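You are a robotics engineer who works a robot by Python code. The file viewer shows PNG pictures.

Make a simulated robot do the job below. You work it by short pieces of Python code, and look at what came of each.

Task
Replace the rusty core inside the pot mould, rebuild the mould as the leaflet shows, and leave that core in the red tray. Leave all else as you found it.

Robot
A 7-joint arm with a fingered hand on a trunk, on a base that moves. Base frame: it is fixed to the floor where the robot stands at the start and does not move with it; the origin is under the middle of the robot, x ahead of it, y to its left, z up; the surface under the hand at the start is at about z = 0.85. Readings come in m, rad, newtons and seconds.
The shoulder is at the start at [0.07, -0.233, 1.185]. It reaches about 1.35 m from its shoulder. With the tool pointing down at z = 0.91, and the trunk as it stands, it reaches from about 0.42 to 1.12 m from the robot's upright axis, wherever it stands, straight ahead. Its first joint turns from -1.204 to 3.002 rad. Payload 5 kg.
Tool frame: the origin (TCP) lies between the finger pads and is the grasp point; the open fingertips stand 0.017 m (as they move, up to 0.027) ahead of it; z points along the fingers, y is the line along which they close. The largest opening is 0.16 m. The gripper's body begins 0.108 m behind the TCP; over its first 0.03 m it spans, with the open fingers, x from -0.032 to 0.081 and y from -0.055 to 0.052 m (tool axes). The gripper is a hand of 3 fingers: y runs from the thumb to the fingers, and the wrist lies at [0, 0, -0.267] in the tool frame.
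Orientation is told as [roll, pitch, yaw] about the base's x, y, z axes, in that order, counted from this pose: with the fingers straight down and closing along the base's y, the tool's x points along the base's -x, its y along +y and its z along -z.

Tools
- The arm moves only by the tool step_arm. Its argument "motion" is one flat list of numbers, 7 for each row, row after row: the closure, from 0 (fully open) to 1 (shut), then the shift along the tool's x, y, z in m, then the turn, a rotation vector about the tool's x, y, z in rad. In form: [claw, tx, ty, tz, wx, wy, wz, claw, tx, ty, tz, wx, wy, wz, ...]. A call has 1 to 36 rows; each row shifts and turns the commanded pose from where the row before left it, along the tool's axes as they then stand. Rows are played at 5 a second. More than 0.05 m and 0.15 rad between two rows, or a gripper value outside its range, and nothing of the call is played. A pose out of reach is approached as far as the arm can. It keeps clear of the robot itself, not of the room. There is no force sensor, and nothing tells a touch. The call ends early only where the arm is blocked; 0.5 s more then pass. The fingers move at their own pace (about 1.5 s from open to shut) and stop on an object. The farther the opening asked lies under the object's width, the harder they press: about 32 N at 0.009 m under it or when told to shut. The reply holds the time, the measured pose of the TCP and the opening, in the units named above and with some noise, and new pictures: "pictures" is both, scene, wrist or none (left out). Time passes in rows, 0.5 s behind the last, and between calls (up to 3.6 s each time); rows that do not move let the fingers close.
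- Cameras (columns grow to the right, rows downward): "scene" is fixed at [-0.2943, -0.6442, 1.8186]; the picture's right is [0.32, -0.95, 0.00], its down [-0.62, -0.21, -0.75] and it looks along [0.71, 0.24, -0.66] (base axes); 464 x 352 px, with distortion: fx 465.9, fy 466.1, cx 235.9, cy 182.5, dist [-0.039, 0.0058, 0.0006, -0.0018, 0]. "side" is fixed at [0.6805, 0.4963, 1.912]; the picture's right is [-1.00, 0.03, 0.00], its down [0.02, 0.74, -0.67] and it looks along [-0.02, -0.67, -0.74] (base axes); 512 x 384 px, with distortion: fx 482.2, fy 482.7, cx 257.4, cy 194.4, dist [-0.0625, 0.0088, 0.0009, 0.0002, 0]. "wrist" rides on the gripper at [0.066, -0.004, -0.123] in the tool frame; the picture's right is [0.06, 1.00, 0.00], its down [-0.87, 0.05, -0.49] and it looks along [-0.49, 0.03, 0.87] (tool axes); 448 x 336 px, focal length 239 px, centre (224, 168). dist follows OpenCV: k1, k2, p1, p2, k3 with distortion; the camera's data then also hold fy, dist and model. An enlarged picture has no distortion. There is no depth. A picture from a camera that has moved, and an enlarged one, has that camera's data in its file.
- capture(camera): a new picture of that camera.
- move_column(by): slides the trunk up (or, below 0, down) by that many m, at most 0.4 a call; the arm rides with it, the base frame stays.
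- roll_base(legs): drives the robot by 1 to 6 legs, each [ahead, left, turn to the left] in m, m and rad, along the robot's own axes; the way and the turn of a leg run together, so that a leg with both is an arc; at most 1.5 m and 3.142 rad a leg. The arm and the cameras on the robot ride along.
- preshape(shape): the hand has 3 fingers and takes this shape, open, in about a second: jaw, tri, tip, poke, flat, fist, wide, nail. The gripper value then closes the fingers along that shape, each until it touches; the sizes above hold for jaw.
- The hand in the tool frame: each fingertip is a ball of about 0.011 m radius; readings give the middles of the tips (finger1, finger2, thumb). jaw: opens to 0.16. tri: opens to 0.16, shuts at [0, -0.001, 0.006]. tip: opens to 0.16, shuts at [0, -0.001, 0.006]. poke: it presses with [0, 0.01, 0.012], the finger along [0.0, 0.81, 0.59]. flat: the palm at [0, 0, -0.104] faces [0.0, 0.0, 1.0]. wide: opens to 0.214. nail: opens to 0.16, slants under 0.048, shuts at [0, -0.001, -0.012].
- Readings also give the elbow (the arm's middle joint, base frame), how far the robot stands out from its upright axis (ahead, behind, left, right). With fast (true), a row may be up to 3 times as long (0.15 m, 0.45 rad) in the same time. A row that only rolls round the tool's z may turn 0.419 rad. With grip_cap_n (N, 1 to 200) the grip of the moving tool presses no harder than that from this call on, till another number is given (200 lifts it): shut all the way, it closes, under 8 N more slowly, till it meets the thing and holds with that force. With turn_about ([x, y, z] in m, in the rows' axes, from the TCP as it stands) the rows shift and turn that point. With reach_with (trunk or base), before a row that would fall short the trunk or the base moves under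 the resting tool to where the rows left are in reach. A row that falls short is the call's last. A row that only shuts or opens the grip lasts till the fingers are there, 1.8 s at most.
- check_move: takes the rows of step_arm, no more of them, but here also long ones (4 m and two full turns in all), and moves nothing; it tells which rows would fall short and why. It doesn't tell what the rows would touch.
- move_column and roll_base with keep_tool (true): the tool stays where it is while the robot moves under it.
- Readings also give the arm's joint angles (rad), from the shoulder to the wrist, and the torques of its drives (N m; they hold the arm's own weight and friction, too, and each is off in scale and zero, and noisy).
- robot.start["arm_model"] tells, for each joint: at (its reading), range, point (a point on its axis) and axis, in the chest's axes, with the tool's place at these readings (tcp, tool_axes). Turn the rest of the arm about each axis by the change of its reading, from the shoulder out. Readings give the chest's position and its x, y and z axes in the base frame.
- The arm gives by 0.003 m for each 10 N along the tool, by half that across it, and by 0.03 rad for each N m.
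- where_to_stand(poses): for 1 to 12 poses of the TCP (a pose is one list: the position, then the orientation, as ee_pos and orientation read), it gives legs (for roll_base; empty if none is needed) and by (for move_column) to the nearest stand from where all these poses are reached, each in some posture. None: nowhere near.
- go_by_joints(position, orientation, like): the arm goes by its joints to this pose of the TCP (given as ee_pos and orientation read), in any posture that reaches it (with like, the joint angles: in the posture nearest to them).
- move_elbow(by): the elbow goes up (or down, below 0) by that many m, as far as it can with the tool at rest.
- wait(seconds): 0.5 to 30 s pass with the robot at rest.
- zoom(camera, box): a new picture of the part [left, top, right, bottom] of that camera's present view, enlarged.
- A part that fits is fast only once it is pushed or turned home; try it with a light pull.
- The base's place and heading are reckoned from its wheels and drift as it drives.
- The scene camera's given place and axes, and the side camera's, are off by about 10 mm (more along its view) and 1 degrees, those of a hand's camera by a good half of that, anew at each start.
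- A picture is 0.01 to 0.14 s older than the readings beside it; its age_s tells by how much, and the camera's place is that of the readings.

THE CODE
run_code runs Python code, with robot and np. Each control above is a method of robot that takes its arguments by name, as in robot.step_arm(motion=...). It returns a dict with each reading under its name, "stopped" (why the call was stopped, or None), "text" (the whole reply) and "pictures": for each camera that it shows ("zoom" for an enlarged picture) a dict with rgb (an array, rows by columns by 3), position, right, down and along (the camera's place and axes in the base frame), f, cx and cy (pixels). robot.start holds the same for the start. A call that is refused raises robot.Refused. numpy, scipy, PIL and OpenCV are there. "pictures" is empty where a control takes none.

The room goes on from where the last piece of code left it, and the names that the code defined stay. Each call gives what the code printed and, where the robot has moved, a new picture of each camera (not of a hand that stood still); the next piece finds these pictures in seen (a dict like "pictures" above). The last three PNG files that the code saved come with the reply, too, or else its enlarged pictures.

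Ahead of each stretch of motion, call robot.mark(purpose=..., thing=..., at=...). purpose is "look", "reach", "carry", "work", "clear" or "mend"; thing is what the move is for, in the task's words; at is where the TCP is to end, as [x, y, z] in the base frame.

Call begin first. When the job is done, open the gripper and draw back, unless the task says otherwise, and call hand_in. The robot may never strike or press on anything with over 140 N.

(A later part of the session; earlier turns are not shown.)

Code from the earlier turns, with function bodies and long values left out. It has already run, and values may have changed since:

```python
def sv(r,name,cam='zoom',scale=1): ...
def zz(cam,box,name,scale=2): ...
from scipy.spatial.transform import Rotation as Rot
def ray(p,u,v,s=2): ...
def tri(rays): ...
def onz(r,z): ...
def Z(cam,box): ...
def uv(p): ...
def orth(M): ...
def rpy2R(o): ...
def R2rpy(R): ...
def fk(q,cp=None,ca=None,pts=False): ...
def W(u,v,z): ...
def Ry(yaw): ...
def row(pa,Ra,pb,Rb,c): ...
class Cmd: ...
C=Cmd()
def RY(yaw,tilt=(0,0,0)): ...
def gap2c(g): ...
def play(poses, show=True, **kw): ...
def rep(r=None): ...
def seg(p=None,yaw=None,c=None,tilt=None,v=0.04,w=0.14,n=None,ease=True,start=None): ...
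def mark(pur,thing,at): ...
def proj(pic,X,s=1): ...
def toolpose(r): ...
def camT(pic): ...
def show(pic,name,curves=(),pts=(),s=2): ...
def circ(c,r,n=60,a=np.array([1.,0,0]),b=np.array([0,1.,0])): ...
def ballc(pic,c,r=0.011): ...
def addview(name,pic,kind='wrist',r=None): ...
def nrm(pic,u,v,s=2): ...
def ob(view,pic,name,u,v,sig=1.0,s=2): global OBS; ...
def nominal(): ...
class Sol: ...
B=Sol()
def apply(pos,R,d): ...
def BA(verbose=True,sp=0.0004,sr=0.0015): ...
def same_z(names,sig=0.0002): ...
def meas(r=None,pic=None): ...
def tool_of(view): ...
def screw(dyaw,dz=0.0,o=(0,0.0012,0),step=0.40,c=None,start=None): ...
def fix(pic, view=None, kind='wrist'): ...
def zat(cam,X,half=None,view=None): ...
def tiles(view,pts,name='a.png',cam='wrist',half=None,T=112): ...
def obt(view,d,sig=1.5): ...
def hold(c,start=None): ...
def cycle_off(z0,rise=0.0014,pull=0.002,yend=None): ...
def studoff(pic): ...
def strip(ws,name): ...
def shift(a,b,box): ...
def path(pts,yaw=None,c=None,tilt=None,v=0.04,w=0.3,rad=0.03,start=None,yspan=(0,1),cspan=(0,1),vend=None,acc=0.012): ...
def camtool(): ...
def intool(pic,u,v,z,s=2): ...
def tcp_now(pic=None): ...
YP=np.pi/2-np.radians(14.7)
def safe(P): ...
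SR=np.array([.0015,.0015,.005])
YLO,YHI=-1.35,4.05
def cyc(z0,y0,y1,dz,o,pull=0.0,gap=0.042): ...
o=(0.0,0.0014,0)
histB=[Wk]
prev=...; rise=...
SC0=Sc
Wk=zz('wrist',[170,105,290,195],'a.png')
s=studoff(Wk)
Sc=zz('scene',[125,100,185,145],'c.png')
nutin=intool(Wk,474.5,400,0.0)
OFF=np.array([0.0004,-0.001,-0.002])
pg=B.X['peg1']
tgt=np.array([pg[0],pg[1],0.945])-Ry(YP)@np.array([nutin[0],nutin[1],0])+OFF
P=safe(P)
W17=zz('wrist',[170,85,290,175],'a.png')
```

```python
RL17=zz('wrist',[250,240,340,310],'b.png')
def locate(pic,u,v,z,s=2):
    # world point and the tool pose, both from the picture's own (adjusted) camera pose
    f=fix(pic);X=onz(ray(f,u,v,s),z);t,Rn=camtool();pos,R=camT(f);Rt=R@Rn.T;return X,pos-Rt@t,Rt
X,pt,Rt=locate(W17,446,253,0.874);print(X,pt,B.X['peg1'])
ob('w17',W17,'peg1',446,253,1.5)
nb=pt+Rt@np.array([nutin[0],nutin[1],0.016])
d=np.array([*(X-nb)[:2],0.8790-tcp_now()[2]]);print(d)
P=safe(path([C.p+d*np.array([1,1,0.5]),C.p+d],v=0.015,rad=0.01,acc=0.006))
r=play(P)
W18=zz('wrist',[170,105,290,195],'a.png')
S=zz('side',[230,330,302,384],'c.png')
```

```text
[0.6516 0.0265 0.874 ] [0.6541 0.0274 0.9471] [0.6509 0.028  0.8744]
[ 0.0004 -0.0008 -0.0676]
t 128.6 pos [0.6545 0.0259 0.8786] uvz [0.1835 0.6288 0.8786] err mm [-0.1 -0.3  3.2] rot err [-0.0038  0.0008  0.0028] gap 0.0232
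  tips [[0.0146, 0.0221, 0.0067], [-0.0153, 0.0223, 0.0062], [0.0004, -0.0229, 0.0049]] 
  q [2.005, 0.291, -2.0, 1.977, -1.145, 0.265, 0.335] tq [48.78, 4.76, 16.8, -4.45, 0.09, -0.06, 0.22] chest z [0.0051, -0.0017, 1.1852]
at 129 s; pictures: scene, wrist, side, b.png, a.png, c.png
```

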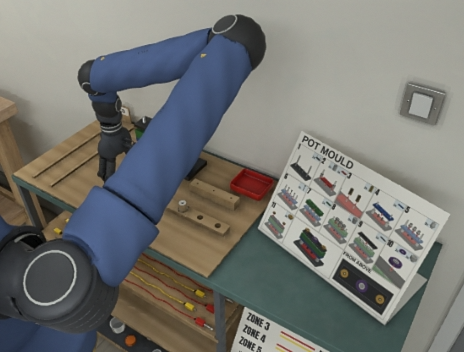

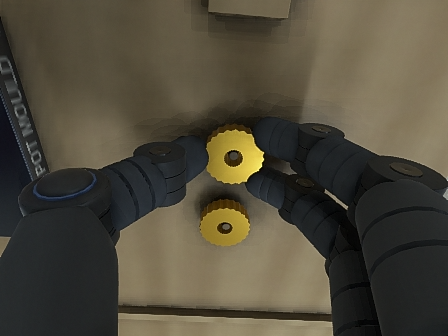

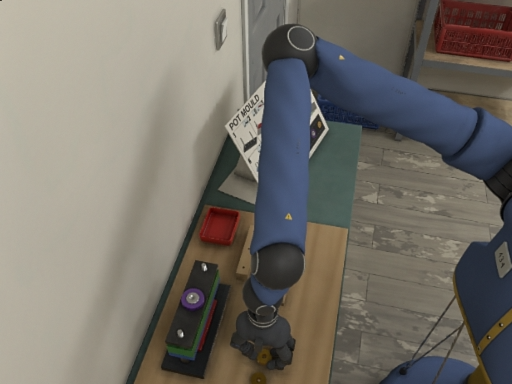

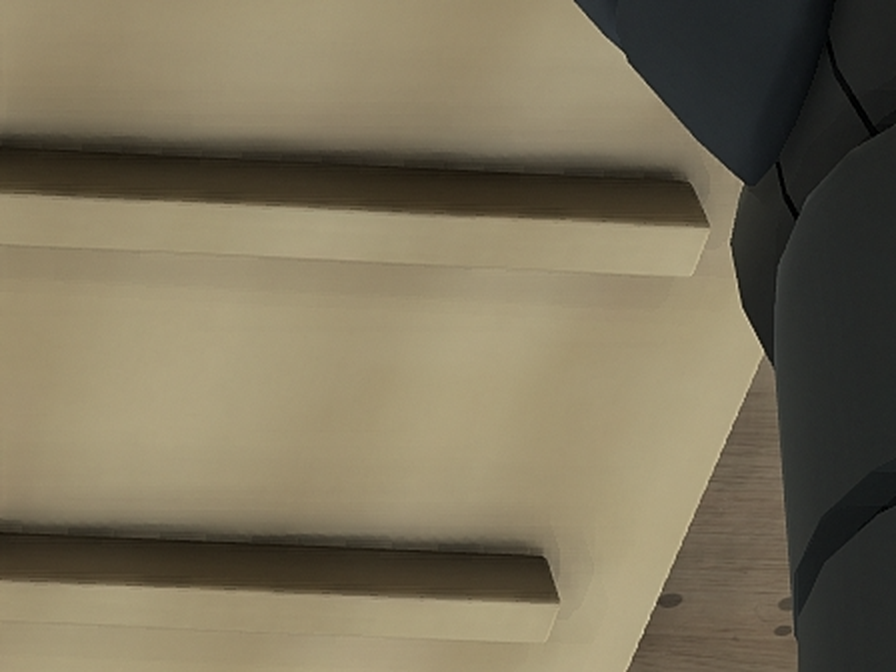

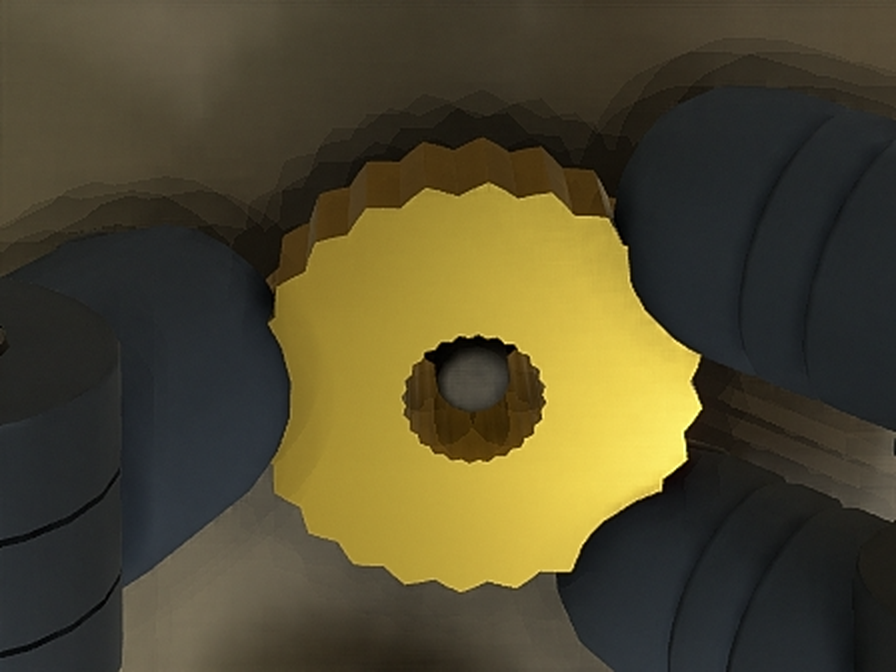

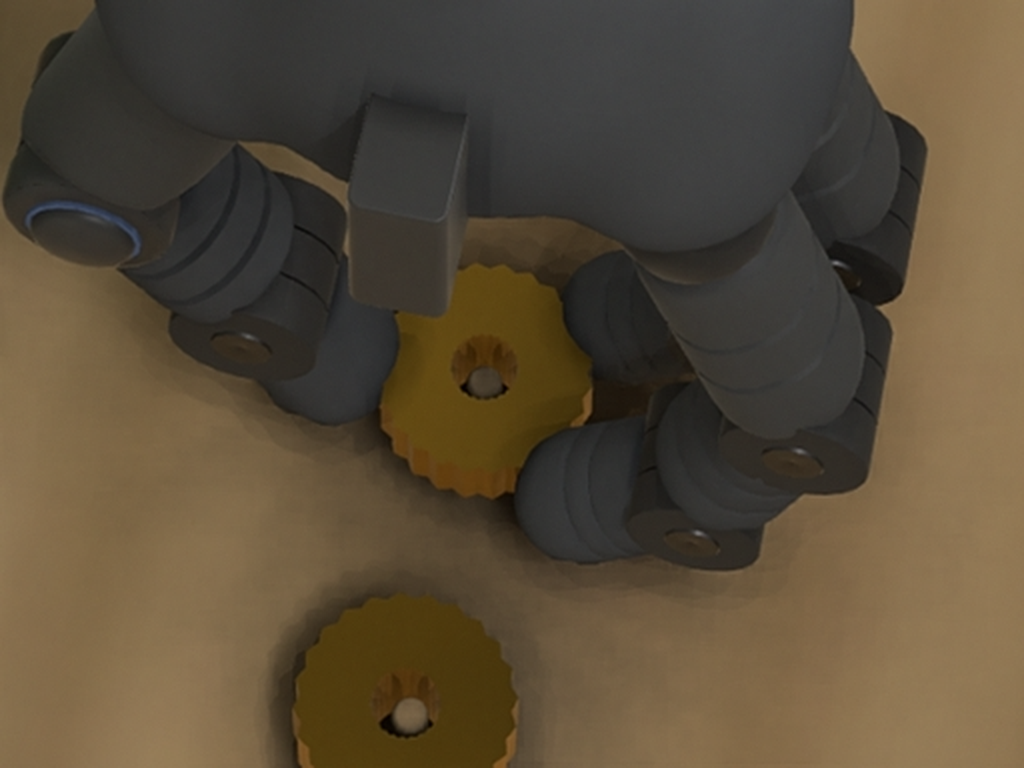

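```python
f=fix(RL17)
for q0,q1,q2 in [((692,181),(711,227),(694,276)),((545,556),(560,602),(548,642))]:
    X=onz(ray(f,*q0),0.8602);o_,d_=ray(f,*q1);t=((X-o_)[:2]@d_[:2])/(d_[:2]@d_[:2]);z=(o_+t*d_)[2];print('rail',uv(X),z,uv(onz(ray(f,*q2),z)))
f=fix(SC0,'scene')
X=B.X['topNA']
def zalong(f,X,u,v):
    o_,d_=ray(f,u,v);t=((X-o_)[:2]@d_[:2])/(d_[:2]@d_[:2]);return (o_+t*d_)[2]
print('heights at near corner',[round(zalong(f,X,*q),4) for q in [(612,397),(613,418),(617,449),(622,515),(624,546)]],proj(f,X,2))
mark('clear','left-hand nut of the pot mould',C.p)
r=play(hold(gap2c(0.044)),show=False);NUT_B_CMD=C.p.copy()
W19=Z('wrist',[170,105,290,195])
mid=(B.X['studA']+B.X['studB'])/2;dv=B.X['studB']-B.X['studA'];print(mid,np.degrees(np.arctan2(dv[0],dv[1])),np.linalg.norm(dv))
YM=np.pi/2-np.arctan2(dv[0],dv[1])
OFF=np.array([0.0008,-0.001,-0.0035])
tgt=np.array([mid[0],mid[1],1.022])-Ry(YM)@np.array([0,-0.0006,0])+OFF
mark('reach','top plate of the pot mould',[mid[0],mid[1],0.983])
P=safe(path([[C.p[0],C.p[1],1.045],[tgt[0],tgt[1],1.045],tgt],yaw=YM-0.003,c=gap2c(0.082),rad=0.06,cspan=(0.2,0.9)));print(len(P))
r=play(P)
W20=zz('wrist',[134,70,334,220],'a.png');addview('w20',W20,r=C.r)
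W20f=zz('wrist',[0,0,448,336],'b.png')
tiles('w20',{n:B.X[n] for n in ['studA','studB','topNA','topFA','topNB','topFB','baseNA','baseFA','peg1','peg2','block','rack4']},'t.png')
```

```text
rail [0.3612 0.4991 0.8602] 0.8674099502707875 [0.3706 0.499  0.8674]
rail [0.4411 0.5009 0.8602] 0.8671918633745364 [0.4507 0.5004 0.8672]
heights at near corner [np.float64(0.982), np.float64(0.9732), np.float64(0.96), np.float64(0.9313), np.float64(0.9176)] [607.7759 396.8183]
[ 0.8033 -0.0598  1.0009] 14.902242143269191 0.16918896534089667
12
t 132.5 pos [ 0.8032 -0.059   1.0211] uvz [0.1371 0.7936 1.0211] err mm [-0.3  1.7  2.6] rot err [0.0009 0.0027 0.0003] gap 0.0811
  tips [[0.0148, 0.0513, 0.0062], [-0.0145, 0.0507, 0.0063], [-0.001, -0.052, 0.0055]] 
  q [2.178, 0.332, -2.1, 1.646, -1.227, 0.543, -0.056] tq [52.92, 2.18, 15.85, -8.33, 0.3, 0.11, 0.29] chest z [0.0067, -0.0039, 1.1831]
at 133 s; pictures: scene, wrist, side, a.png, b.png, t.png
```

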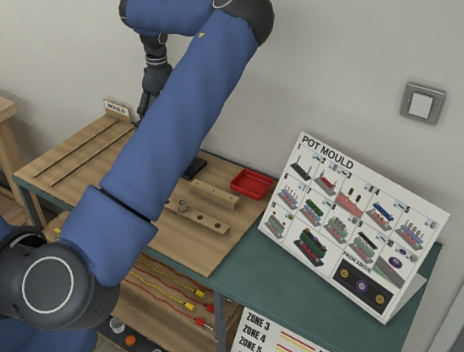

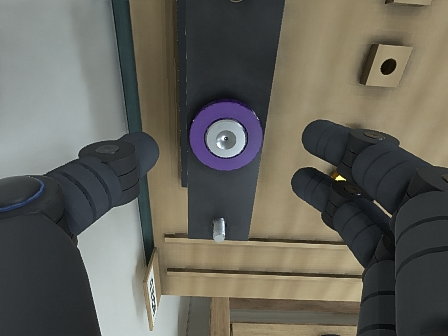

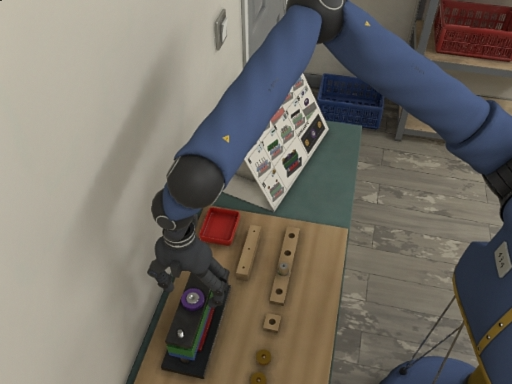

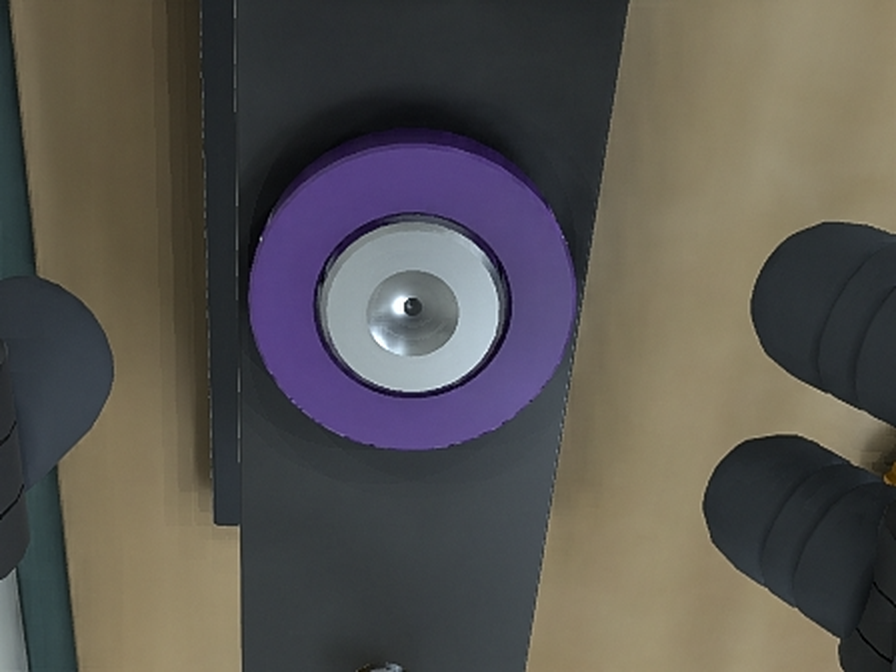

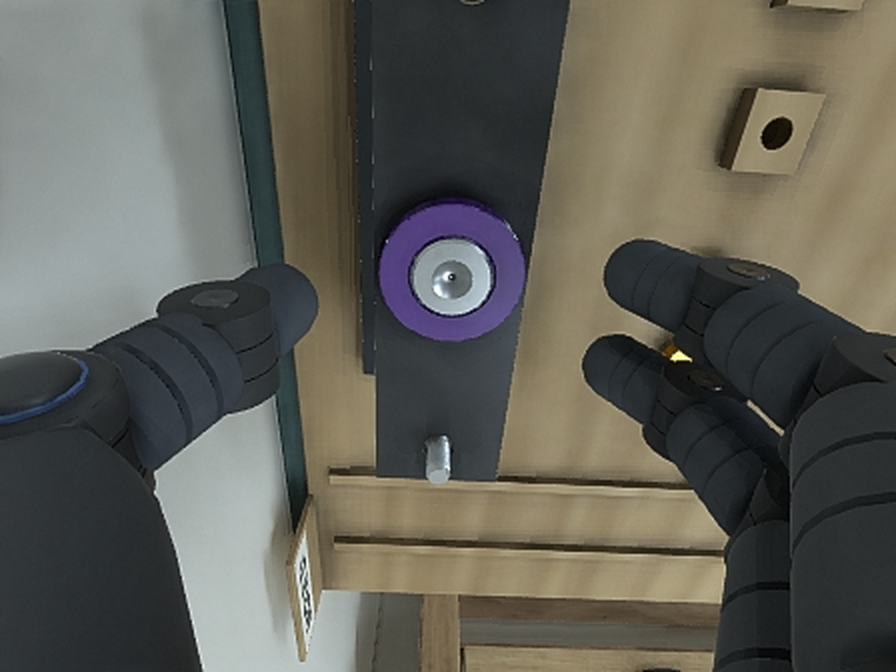

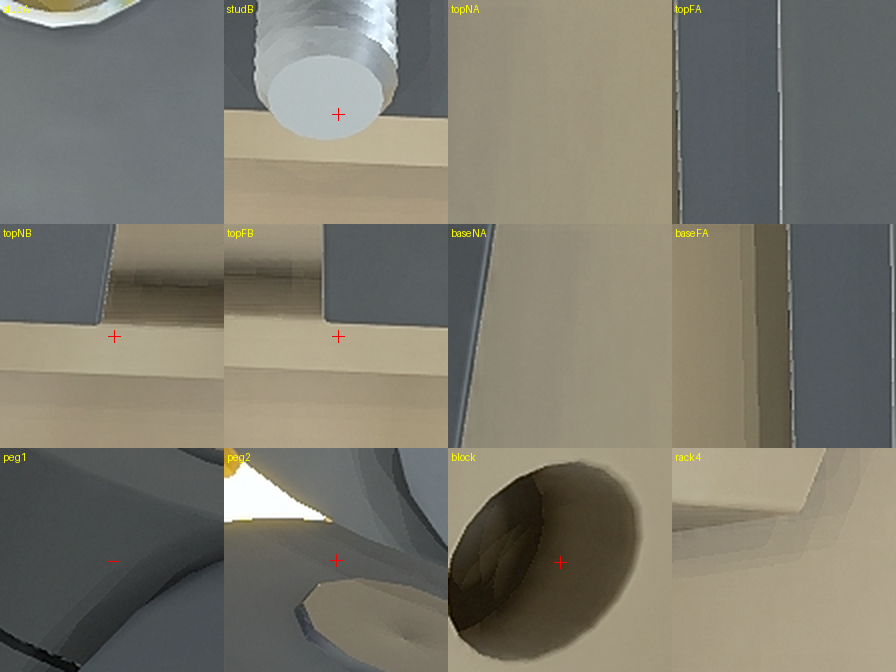

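```python
obt('w20',{'studB':(326,97),'topNB':(102,323),'topFB':(324,321),'block':(541,561)},3)
ob('w20',W20f,'baseFB',363,373,1.2)
BA(False,sr=SR,sp=0.0006)
pt,Rt=tool_of('w20');f=fix(W20,'w20');print(pt,C.r['ee_pos'],Rot.from_matrix(Rt@Ry(C.yaw).T).as_rotvec())
E=[Rt.T@(onz(ray(f,*q),0.9823)-pt) for q in [(236,0),(242,670),(630,0),(526,670)]];print(np.array(E))
bc=onz(ray(f,413,309),0.9965);print('bush',bc,Rt.T@(bc-pt),(B.X['studA']+B.X['studB'])/2)
print('studs in tool',Rt.T@(B.X['studA']-pt),Rt.T@(B.X['studB']-pt))
```

```text
[ 0.803  -0.0586  1.022 ] [0.8032, -0.059, 1.0211] [-0.0039  0.0082  0.0052]
[[ 0.0409 -0.0287  0.0397]
 [-0.0804 -0.0287  0.039 ]
 [ 0.0445  0.0265  0.0401]
 [-0.0772  0.0265  0.0394]]
bush [ 0.8035 -0.061   0.9965] [ 0.002  -0.0013  0.0255] [ 0.8033 -0.0601  1.0004]
studs in tool [ 0.0857 -0.0007  0.022 ] [-0.0834 -0.0011  0.0211]
at 133 s; pictures: none, as the robot has not moved
```

```python
d=Rt@np.array([0.0014,-0.0006,0]);d[2]=0.9835-0.5*(pt[2]+tcp_now()[2]);print(d)
P=seg(C.p+d,c=gap2c(0.068),tilt=(-0.001,0,0),n=4);P+=hold(1.0,P[-1])
r=play(P,grip_cap_n=200)
TOP_CMD=C.p.copy();TOP_YAW=C.yaw
W21=zz('wrist',[134,70,334,220],'a.png');addview('w21',W21,r=C.r)
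W21f=zz('wrist',[0,0,448,336],'b.png')
W21b=Z('wrist',[180,225,260,285])
S=zz('side',[140,260,250,370],'c.png')
```

```text
[ 0.0002 -0.0015 -0.0381]
t 134.9 pos [ 0.8025 -0.0601  0.9813] uvz [0.1358 0.7932 0.9813] err mm [-1.2  2.1  0.9] rot err [0.0001 0.0044 0.0003] gap 0.0511
  tips [[0.016, 0.0353, 0.0057], [-0.0152, 0.0352, 0.0057], [0.0007, -0.0371, 0.005]] 
  q [2.136, 0.335, -2.114, 1.665, -1.189, 0.496, -0.031] tq [52.37, 2.3, 15.68, -7.68, 0.05, 0.1, 0.1] chest z [0.0046, -0.0031, 1.185]
at 135 s; pictures: scene, wrist, side, a.png, b.png, c.png
```

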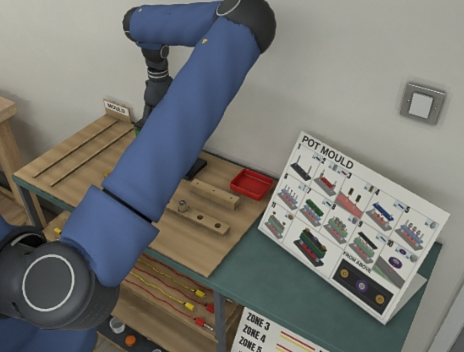

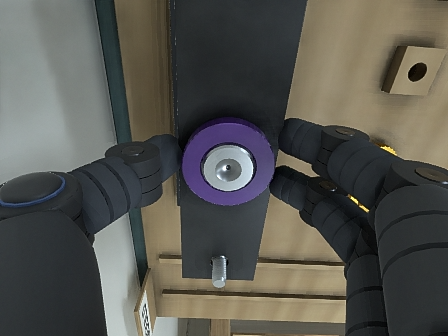

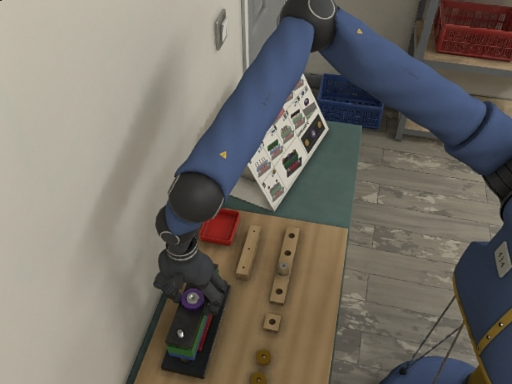

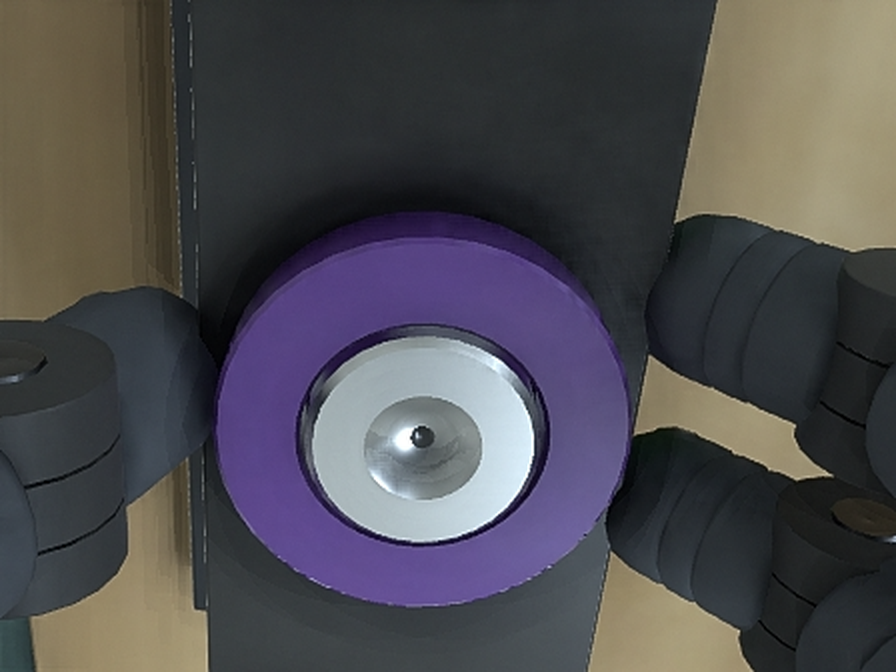

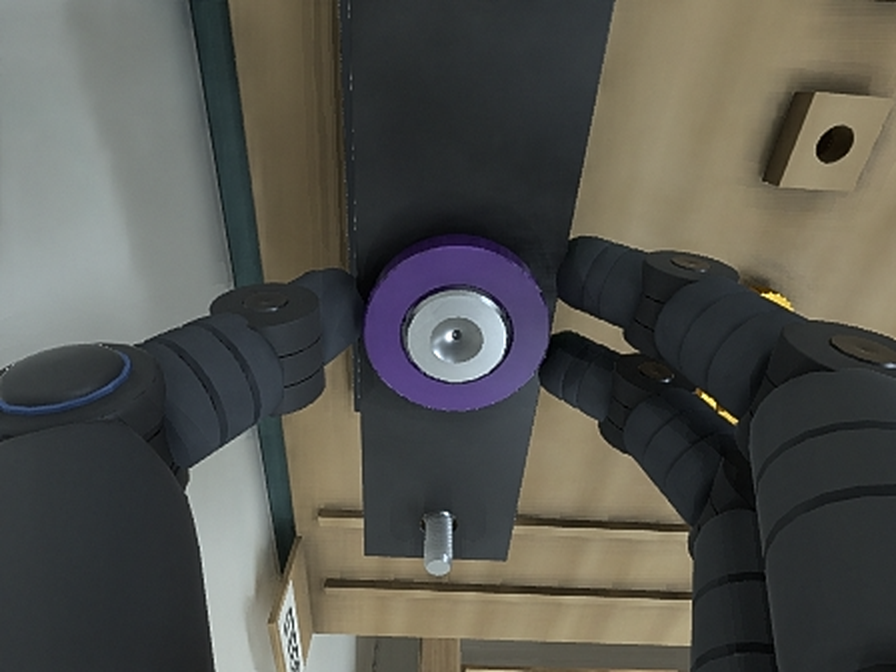

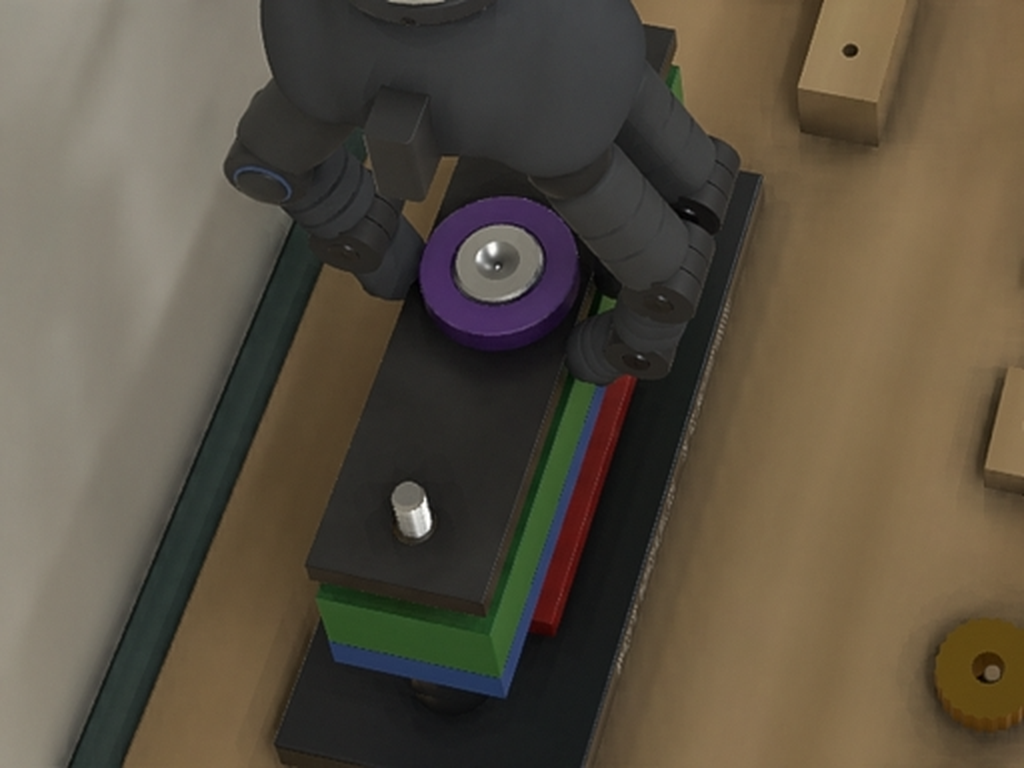

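```python
mark('carry','top plate of the pot mould',W(0.406,0.76,0.878))
r=play(path([C.p+np.array([0,0,0.046])],v=0.007,acc=0.003))
W22=zz('wrist',[134,70,334,220],'a.png');addview('w22',W22,r=C.r)
W22f=zz('wrist',[0,0,448,336],'b.png')
S=zz('side',[140,245,260,375],'c.png')
```

```text
t 137.0 pos [ 0.803  -0.0631  1.0304] uvz [0.133  0.7944 1.0304] err mm [-0.7 -0.9  4. ] rot err [-0.0004  0.0025  0.0003] gap 0.0511
  tips [[0.016, 0.0353, 0.0057], [-0.0152, 0.0352, 0.0057], [0.0007, -0.0371, 0.005]] 
  q [2.185, 0.337, -2.094, 1.644, -1.236, 0.55, -0.063] tq [55.18, 1.63, 16.35, -8.53, -0.01, 0.11, 0.29] chest z [0.0047, -0.0031, 1.185]
at 137 s; pictures: scene, wrist, side, a.png, b.png, c.png
```

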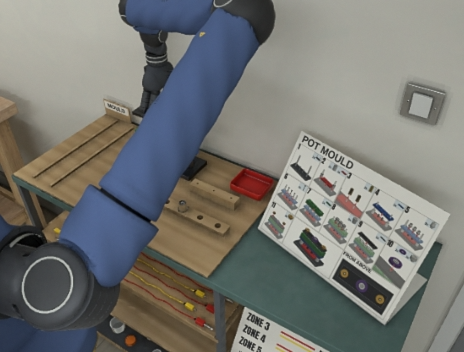

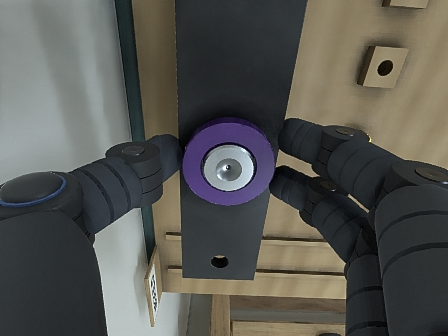

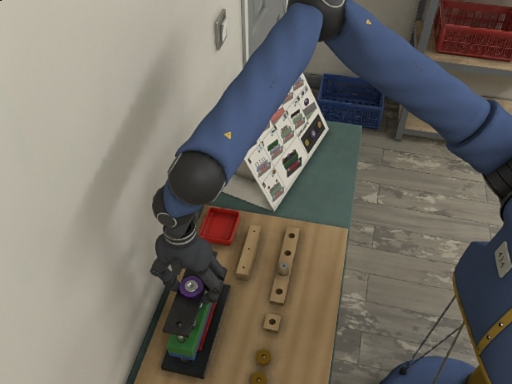

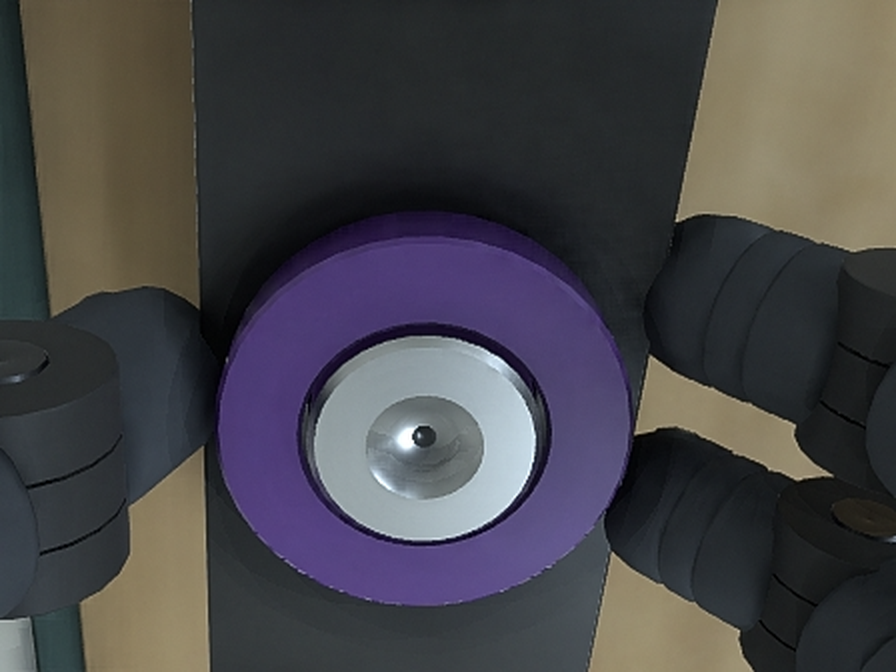

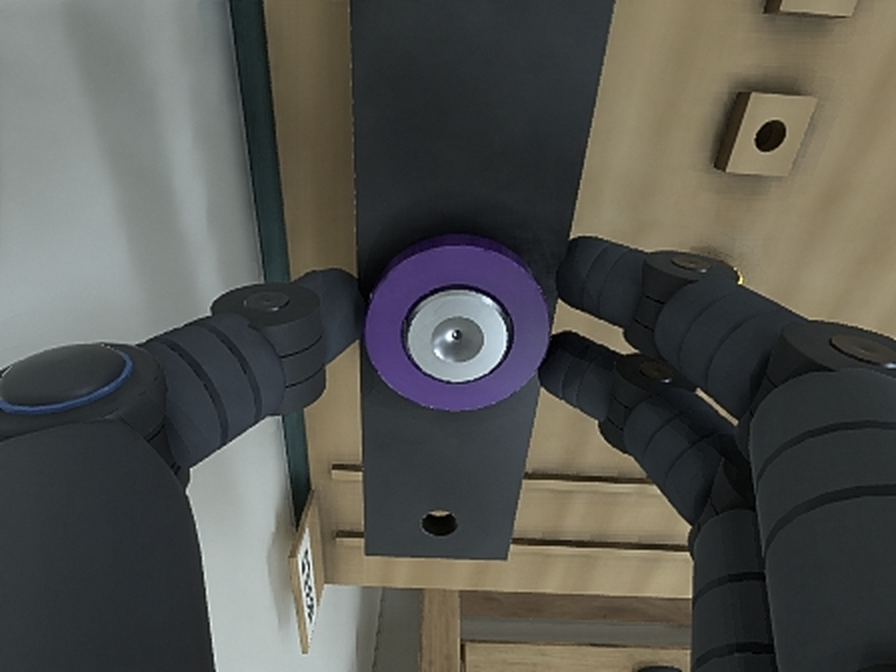

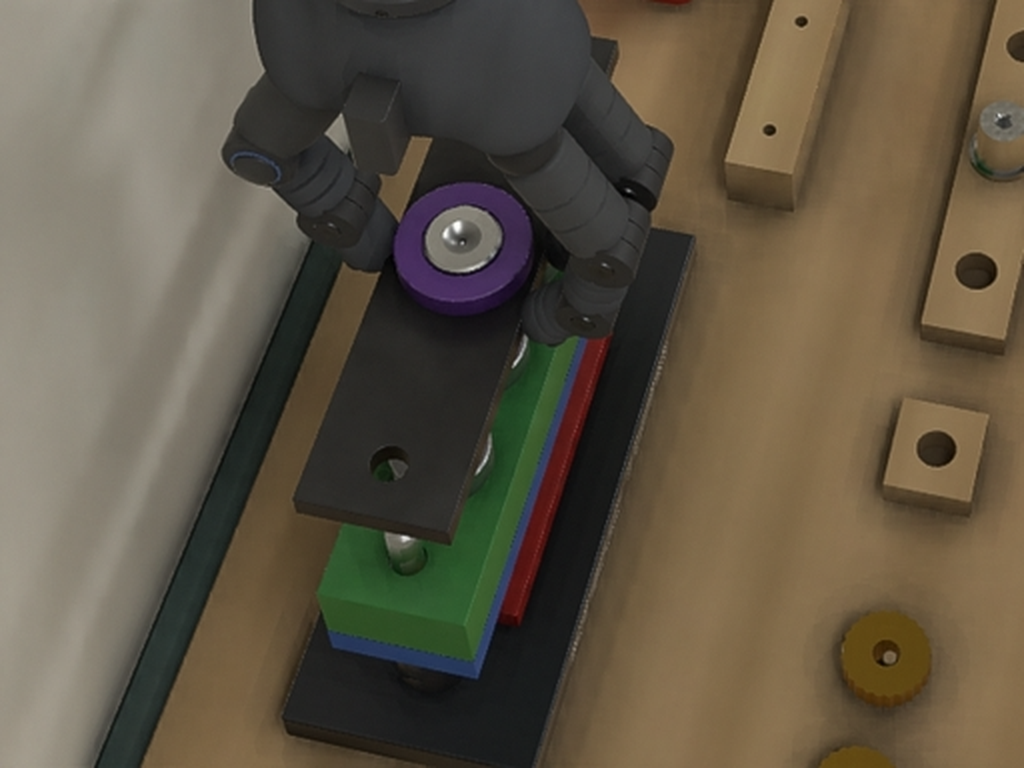

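```python
tgt=W(0.402,0.765,0.890)+np.array([0.0008,-0.001,-0.003])
mark('carry','top plate of the pot mould',W(0.402,0.765,0.877))
P=safe(path([[tgt[0],tgt[1],1.035],tgt],rad=0.035,v=0.03,acc=0.008));print(len(P))
r=play(P)
W23f=zz('wrist',[0,0,448,336],'b.png');addview('w23',W23f,r=C.r)
Sc=zz('scene',[40,90,160,190],'c.png')
```

```text
17
t 140.8 pos [0.8394 0.2033 0.8893] uvz [0.4003 0.7653 0.8893] err mm [-0.9 -0.7  2.3] rot err [-0.0002 -0.0007  0.0023] gap 0.0511
  tips [[0.016, 0.0353, 0.0057], [-0.0152, 0.0352, 0.0057], [0.0007, -0.0371, 0.005]] 
  q [1.948, -0.105, -2.082, 1.251, -1.157, 0.518, 0.059] tq [59.34, 12.03, 15.2, -9.97, 0.15, -0.04, 0.29] chest z [0.0079, -0.0005, 1.1839]
at 141 s; pictures: scene, wrist, side, b.png, c.png
```

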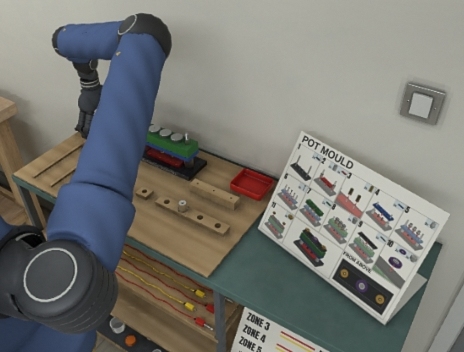

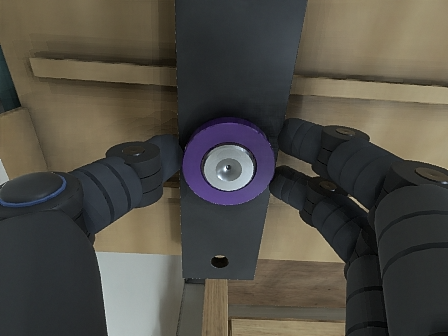

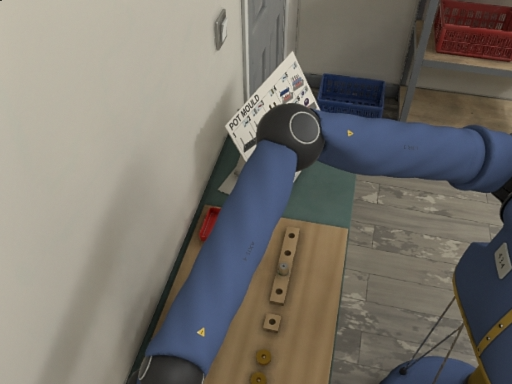

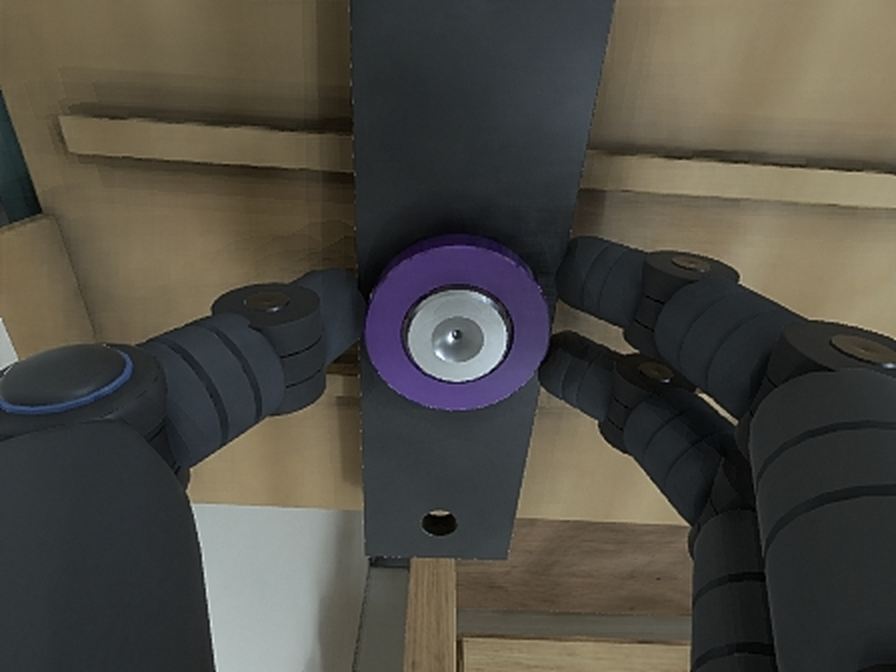

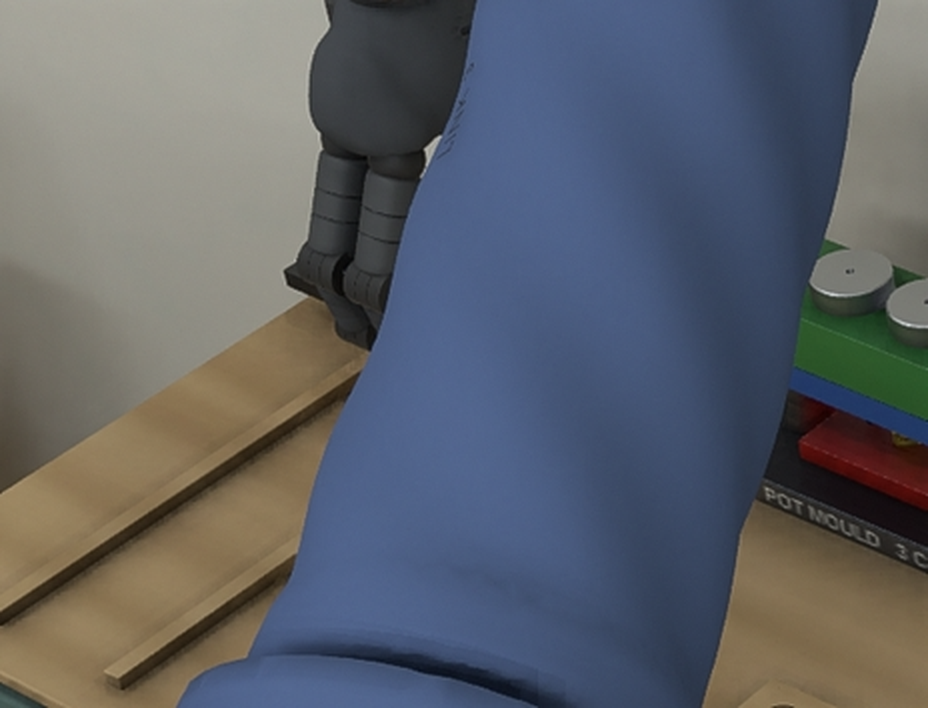

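```python
for q in [(62,115),(68,153),(345,375),(345,397),(880,178),(880,206)]:
    X,pt,Rt=locate(W23f,*q,0.8675);print(q,Rt.T@(X-pt),uv(X))
SC1=zz('scene',[135,105,215,180],'c.png')
d=np.array([0,0,0.8760-tcp_now()[2]]);print(d)
r=play(path([C.p+d],v=0.005,acc=0.003))
W24f=zz('wrist',[0,0,448,336],'b.png');TOP_RAIL_CMD=C.p.copy()
```

```text
(62, 115) [ 0.044  -0.1112  0.0225] [0.3555 0.8767 0.8675]
(68, 153) [ 0.0341 -0.1127  0.0225] [0.3654 0.8783 0.8675]
(345, 375) [-0.0363 -0.0374  0.0223] [0.4371 0.8044 0.8675]
(345, 397) [-0.046  -0.0378  0.0223] [0.4469 0.8049 0.8675]
(880, 178) [0.0425 0.1202 0.022 ] [0.3614 0.6453 0.8675]
(880, 206) [0.0347 0.1243 0.022 ] [0.3693 0.6414 0.8675]
[ 0.      0.     -0.0135]
t 142.1 pos [0.8401 0.2058 0.8783] uvz [0.4029 0.7654 0.8783] err mm [-0.2  1.8  4.8] rot err [0.0022 0.0007 0.0023] gap 0.0511
  tips [[0.016, 0.0353, 0.0057], [-0.0152, 0.0352, 0.0057], [0.0007, -0.0371, 0.005]] 
  q [1.934, -0.106, -2.086, 1.246, -1.152, 0.51, 0.059] tq [55.52, 9.66, 12.79, -7.49, 0.0, 0.2, 0.04] chest z [0.0074, -0.0006, 1.1841]
at 142 s; pictures: scene, wrist, side, c.png, b.png
```

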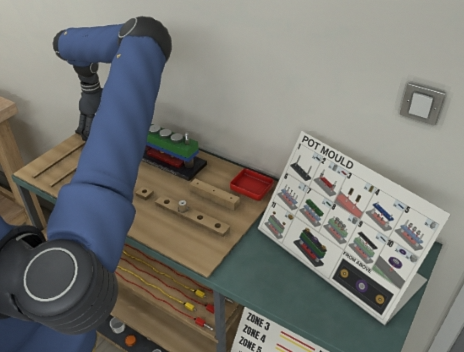

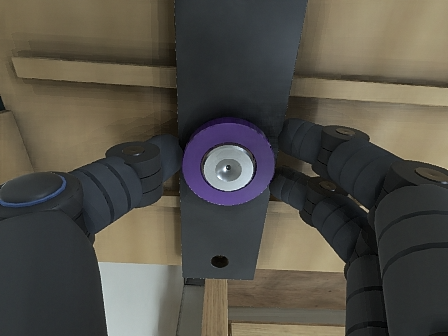

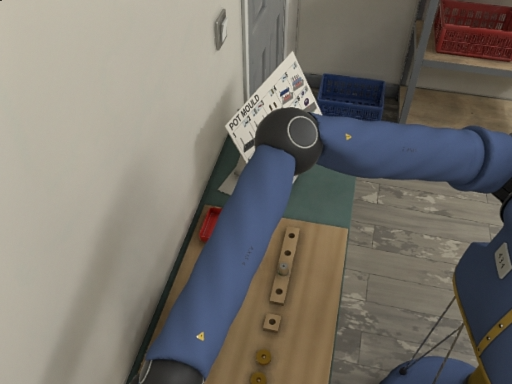

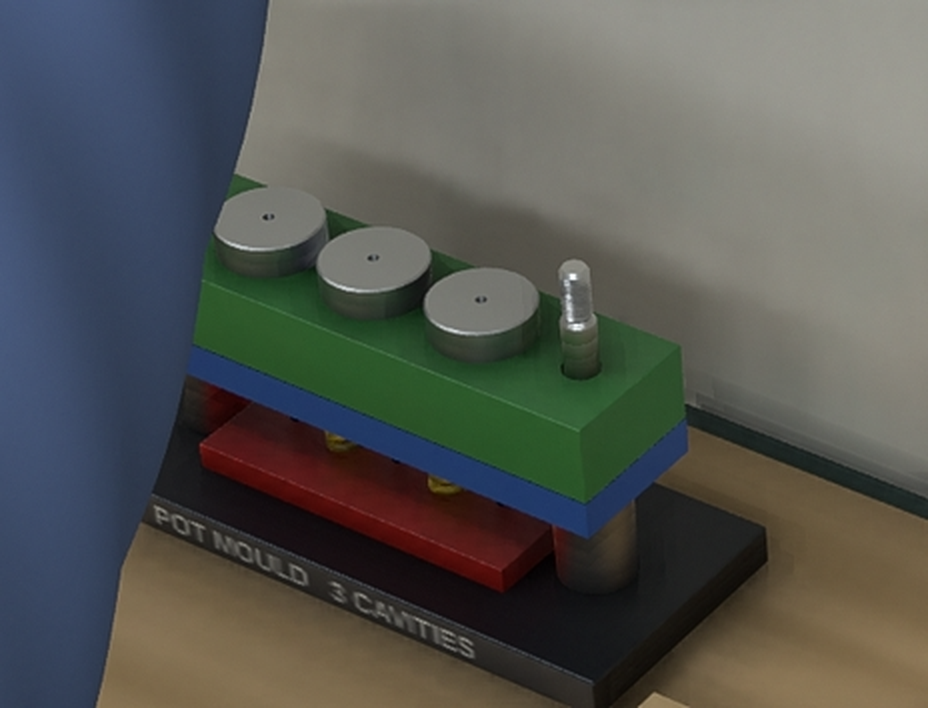

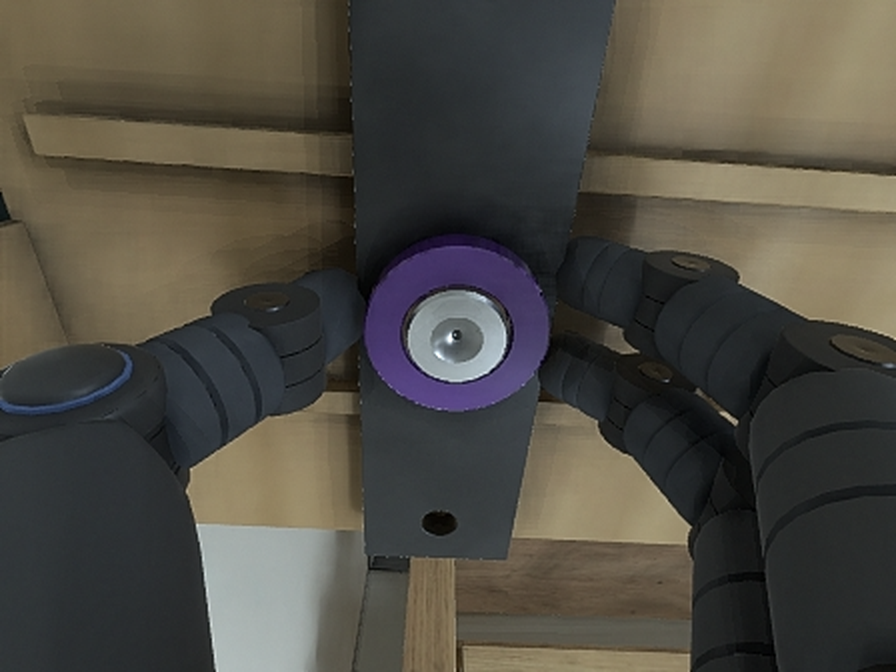

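```python
mark('clear','top plate of the pot mould',C.p)
r=play(hold(gap2c(0.080)),show=False)
W25f=zz('wrist',[0,0,448,336],'c.png');addview('w25',W25f,r=C.r)
tgt=np.array([TOP_CMD[0],TOP_CMD[1],1.000])
mark('reach','green plate of the pot mould',[mid[0],mid[1],0.956])
P=safe(path([[C.p[0],C.p[1],1.04],[tgt[0],tgt[1],1.04],tgt],rad=0.05,c=gap2c(0.082)));print(len(P))
r=play(P)
W26=zz('wrist',[134,70,334,220],'a.png');addview('w26',W26,r=C.r)
W26f=zz('wrist',[0,0,448,336],'b.png')
```

```text
15
t 147.0 pos [ 0.8044 -0.0627  1.0026] uvz [0.1338 0.7957 1.0026] err mm [ 0.7 -0.5  2.6] rot err [ 0.0017 -0.0012  0.0023] gap 0.0818
  tips [[0.0155, 0.0516, 0.0067], [-0.0151, 0.0506, 0.0062], [-0.0001, -0.0531, 0.0055]] 
  q [2.155, 0.339, -2.103, 1.655, -1.21, 0.513, -0.047] tq [51.97, 2.09, 15.0, -9.89, -0.02, -0.02, 0.21] chest z [0.0054, -0.0043, 1.1846]
at 147 s; pictures: scene, wrist, side, c.png, a.png, b.png
```

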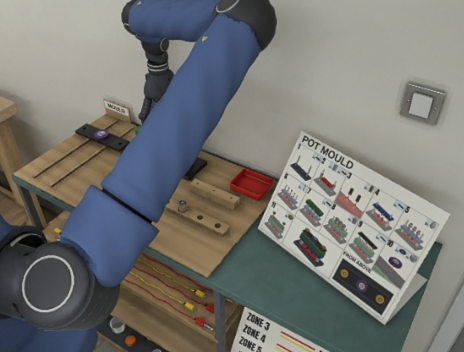

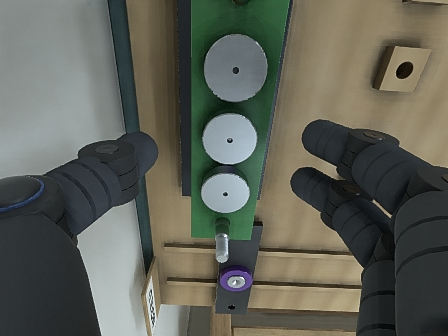

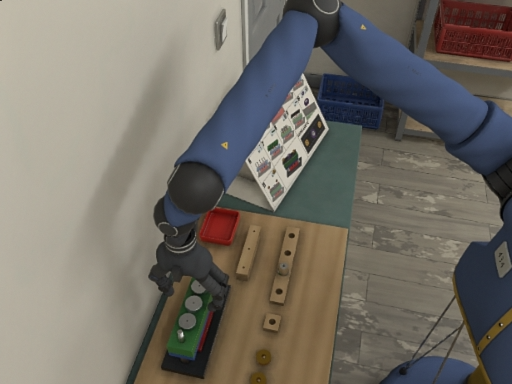

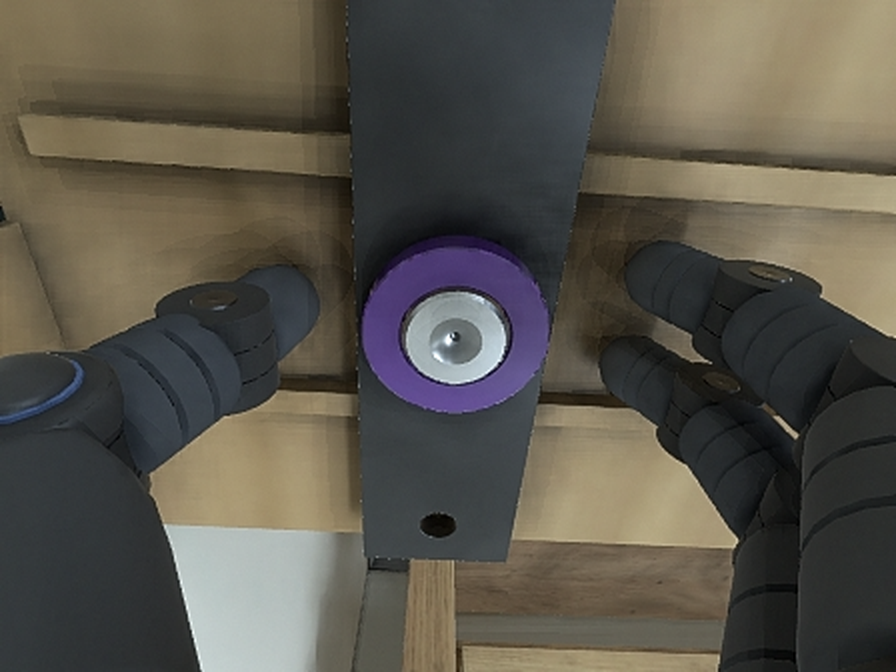

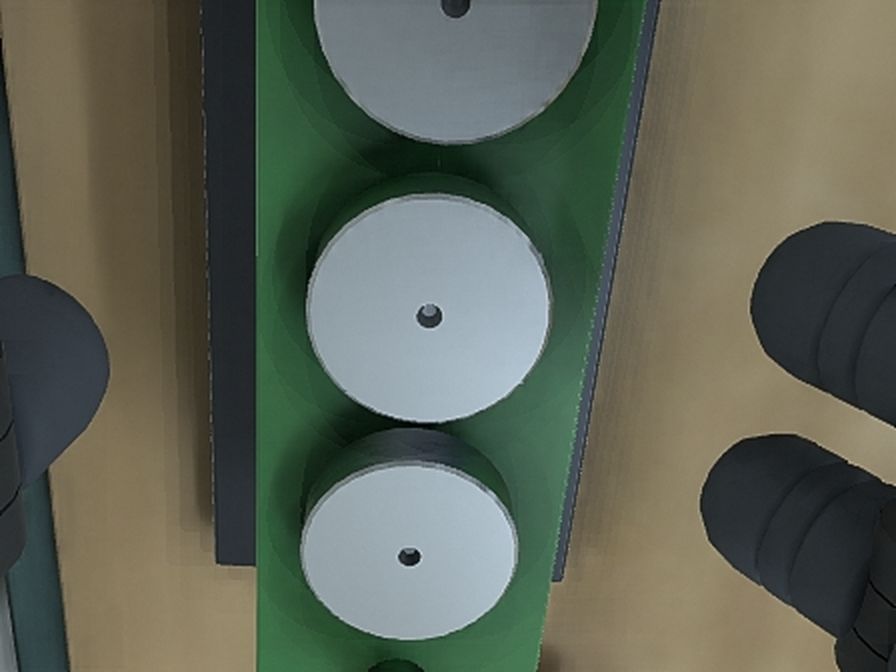

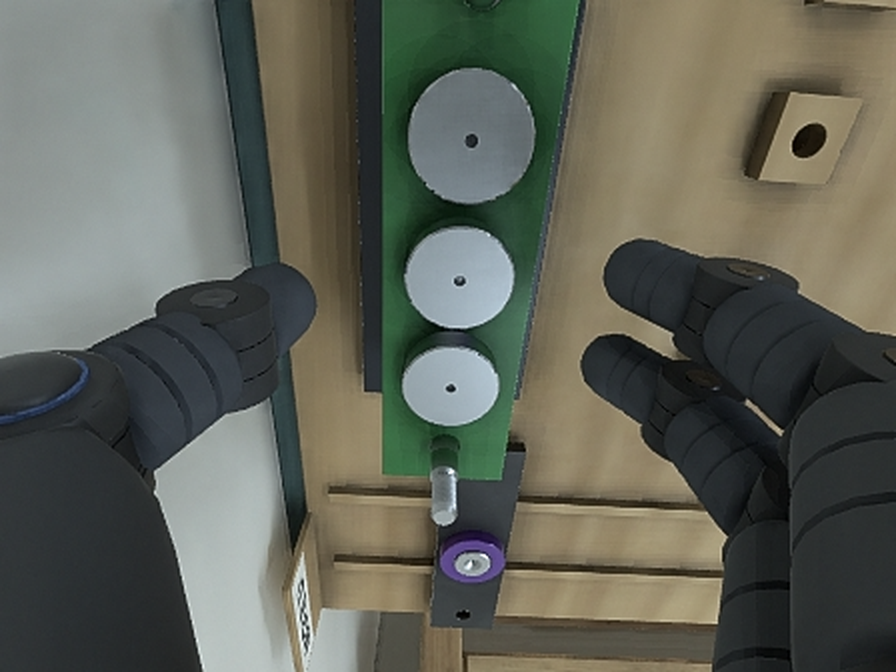

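```python
for q,z in [((429,315),0.9725),((409,556),0.9725),((257,0),0.960),((257,670),0.960),((647,0),0.960),((540,670),0.960)]:
    X,pt,Rt=locate(W26,*q,z);print(q,Rt.T@(X-pt),X)
X,pt,Rt=locate(W26f,471,141,0.9725);print(Rt.T@(X-pt),X);X2,_,_=locate(W26f,444,517,1.0006);print('studB',Rt.T@(X2-pt),X2,pt)
X,pt,Rt=locate(W26,429,315,0.9725)
d=X-Rt@np.array([0.0003,-0.0008,0])-pt;d[2]=0.9565-tcp_now()[2];print(d)
P=seg(C.p+d,c=gap2c(0.068),n=5);P+=hold(1.0,P[-1])
r=play(P,grip_cap_n=200)
GREEN_CMD=C.p.copy()
W27=zz('wrist',[134,70,334,220],'a.png');addview('w27',W27,r=C.r)
W27f=zz('wrist',[0,0,448,336],'b.png')
S=zz('side',[140,260,250,370],'c.png')
```

```text
(429, 315) [-0.0006  0.0014  0.03  ] [ 0.8044 -0.0602  0.9725]
(409, 556) [-0.0451  0.0014  0.03  ] [ 0.816  -0.0172  0.9725]
(257, 0) [ 0.0408 -0.0261  0.0425] [ 0.8203 -0.1073  0.96  ]
(257, 670) [-0.0833 -0.0262  0.0425] [0.8525 0.0125 0.96  ]
(647, 0) [0.0444 0.0294 0.0425] [ 0.7657 -0.0964  0.96  ]
(540, 670) [-0.0797  0.0299  0.0425] [0.7974 0.0236 0.96  ]
[0.0438 0.0013 0.03  ] [ 0.793  -0.1031  0.9725]
studB [-0.0836  0.0012  0.0019] [0.8261 0.02   1.0006] [ 0.8056 -0.0611  1.0025]
[-0.0019  0.0014 -0.046 ]
t 149.6 pos [ 0.8031 -0.061   0.9553] uvz [0.1351 0.794  0.9553] err mm [ 1.3 -0.2  1.3] rot err [0.0022 0.0007 0.0023] gap 0.0503
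  tips [[0.0145, 0.0363, 0.0064], [-0.0156, 0.0357, 0.0057], [-0.0003, -0.0359, 0.0041]] 
  q [2.107, 0.342, -2.117, 1.677, -1.171, 0.456, -0.019] tq [53.74, 2.64, 15.3, -6.56, -0.06, 0.59, 0.19] chest z [0.0056, -0.0042, 1.1853]
at 150 s; pictures: scene, wrist, side, a.png, b.png, c.png
```

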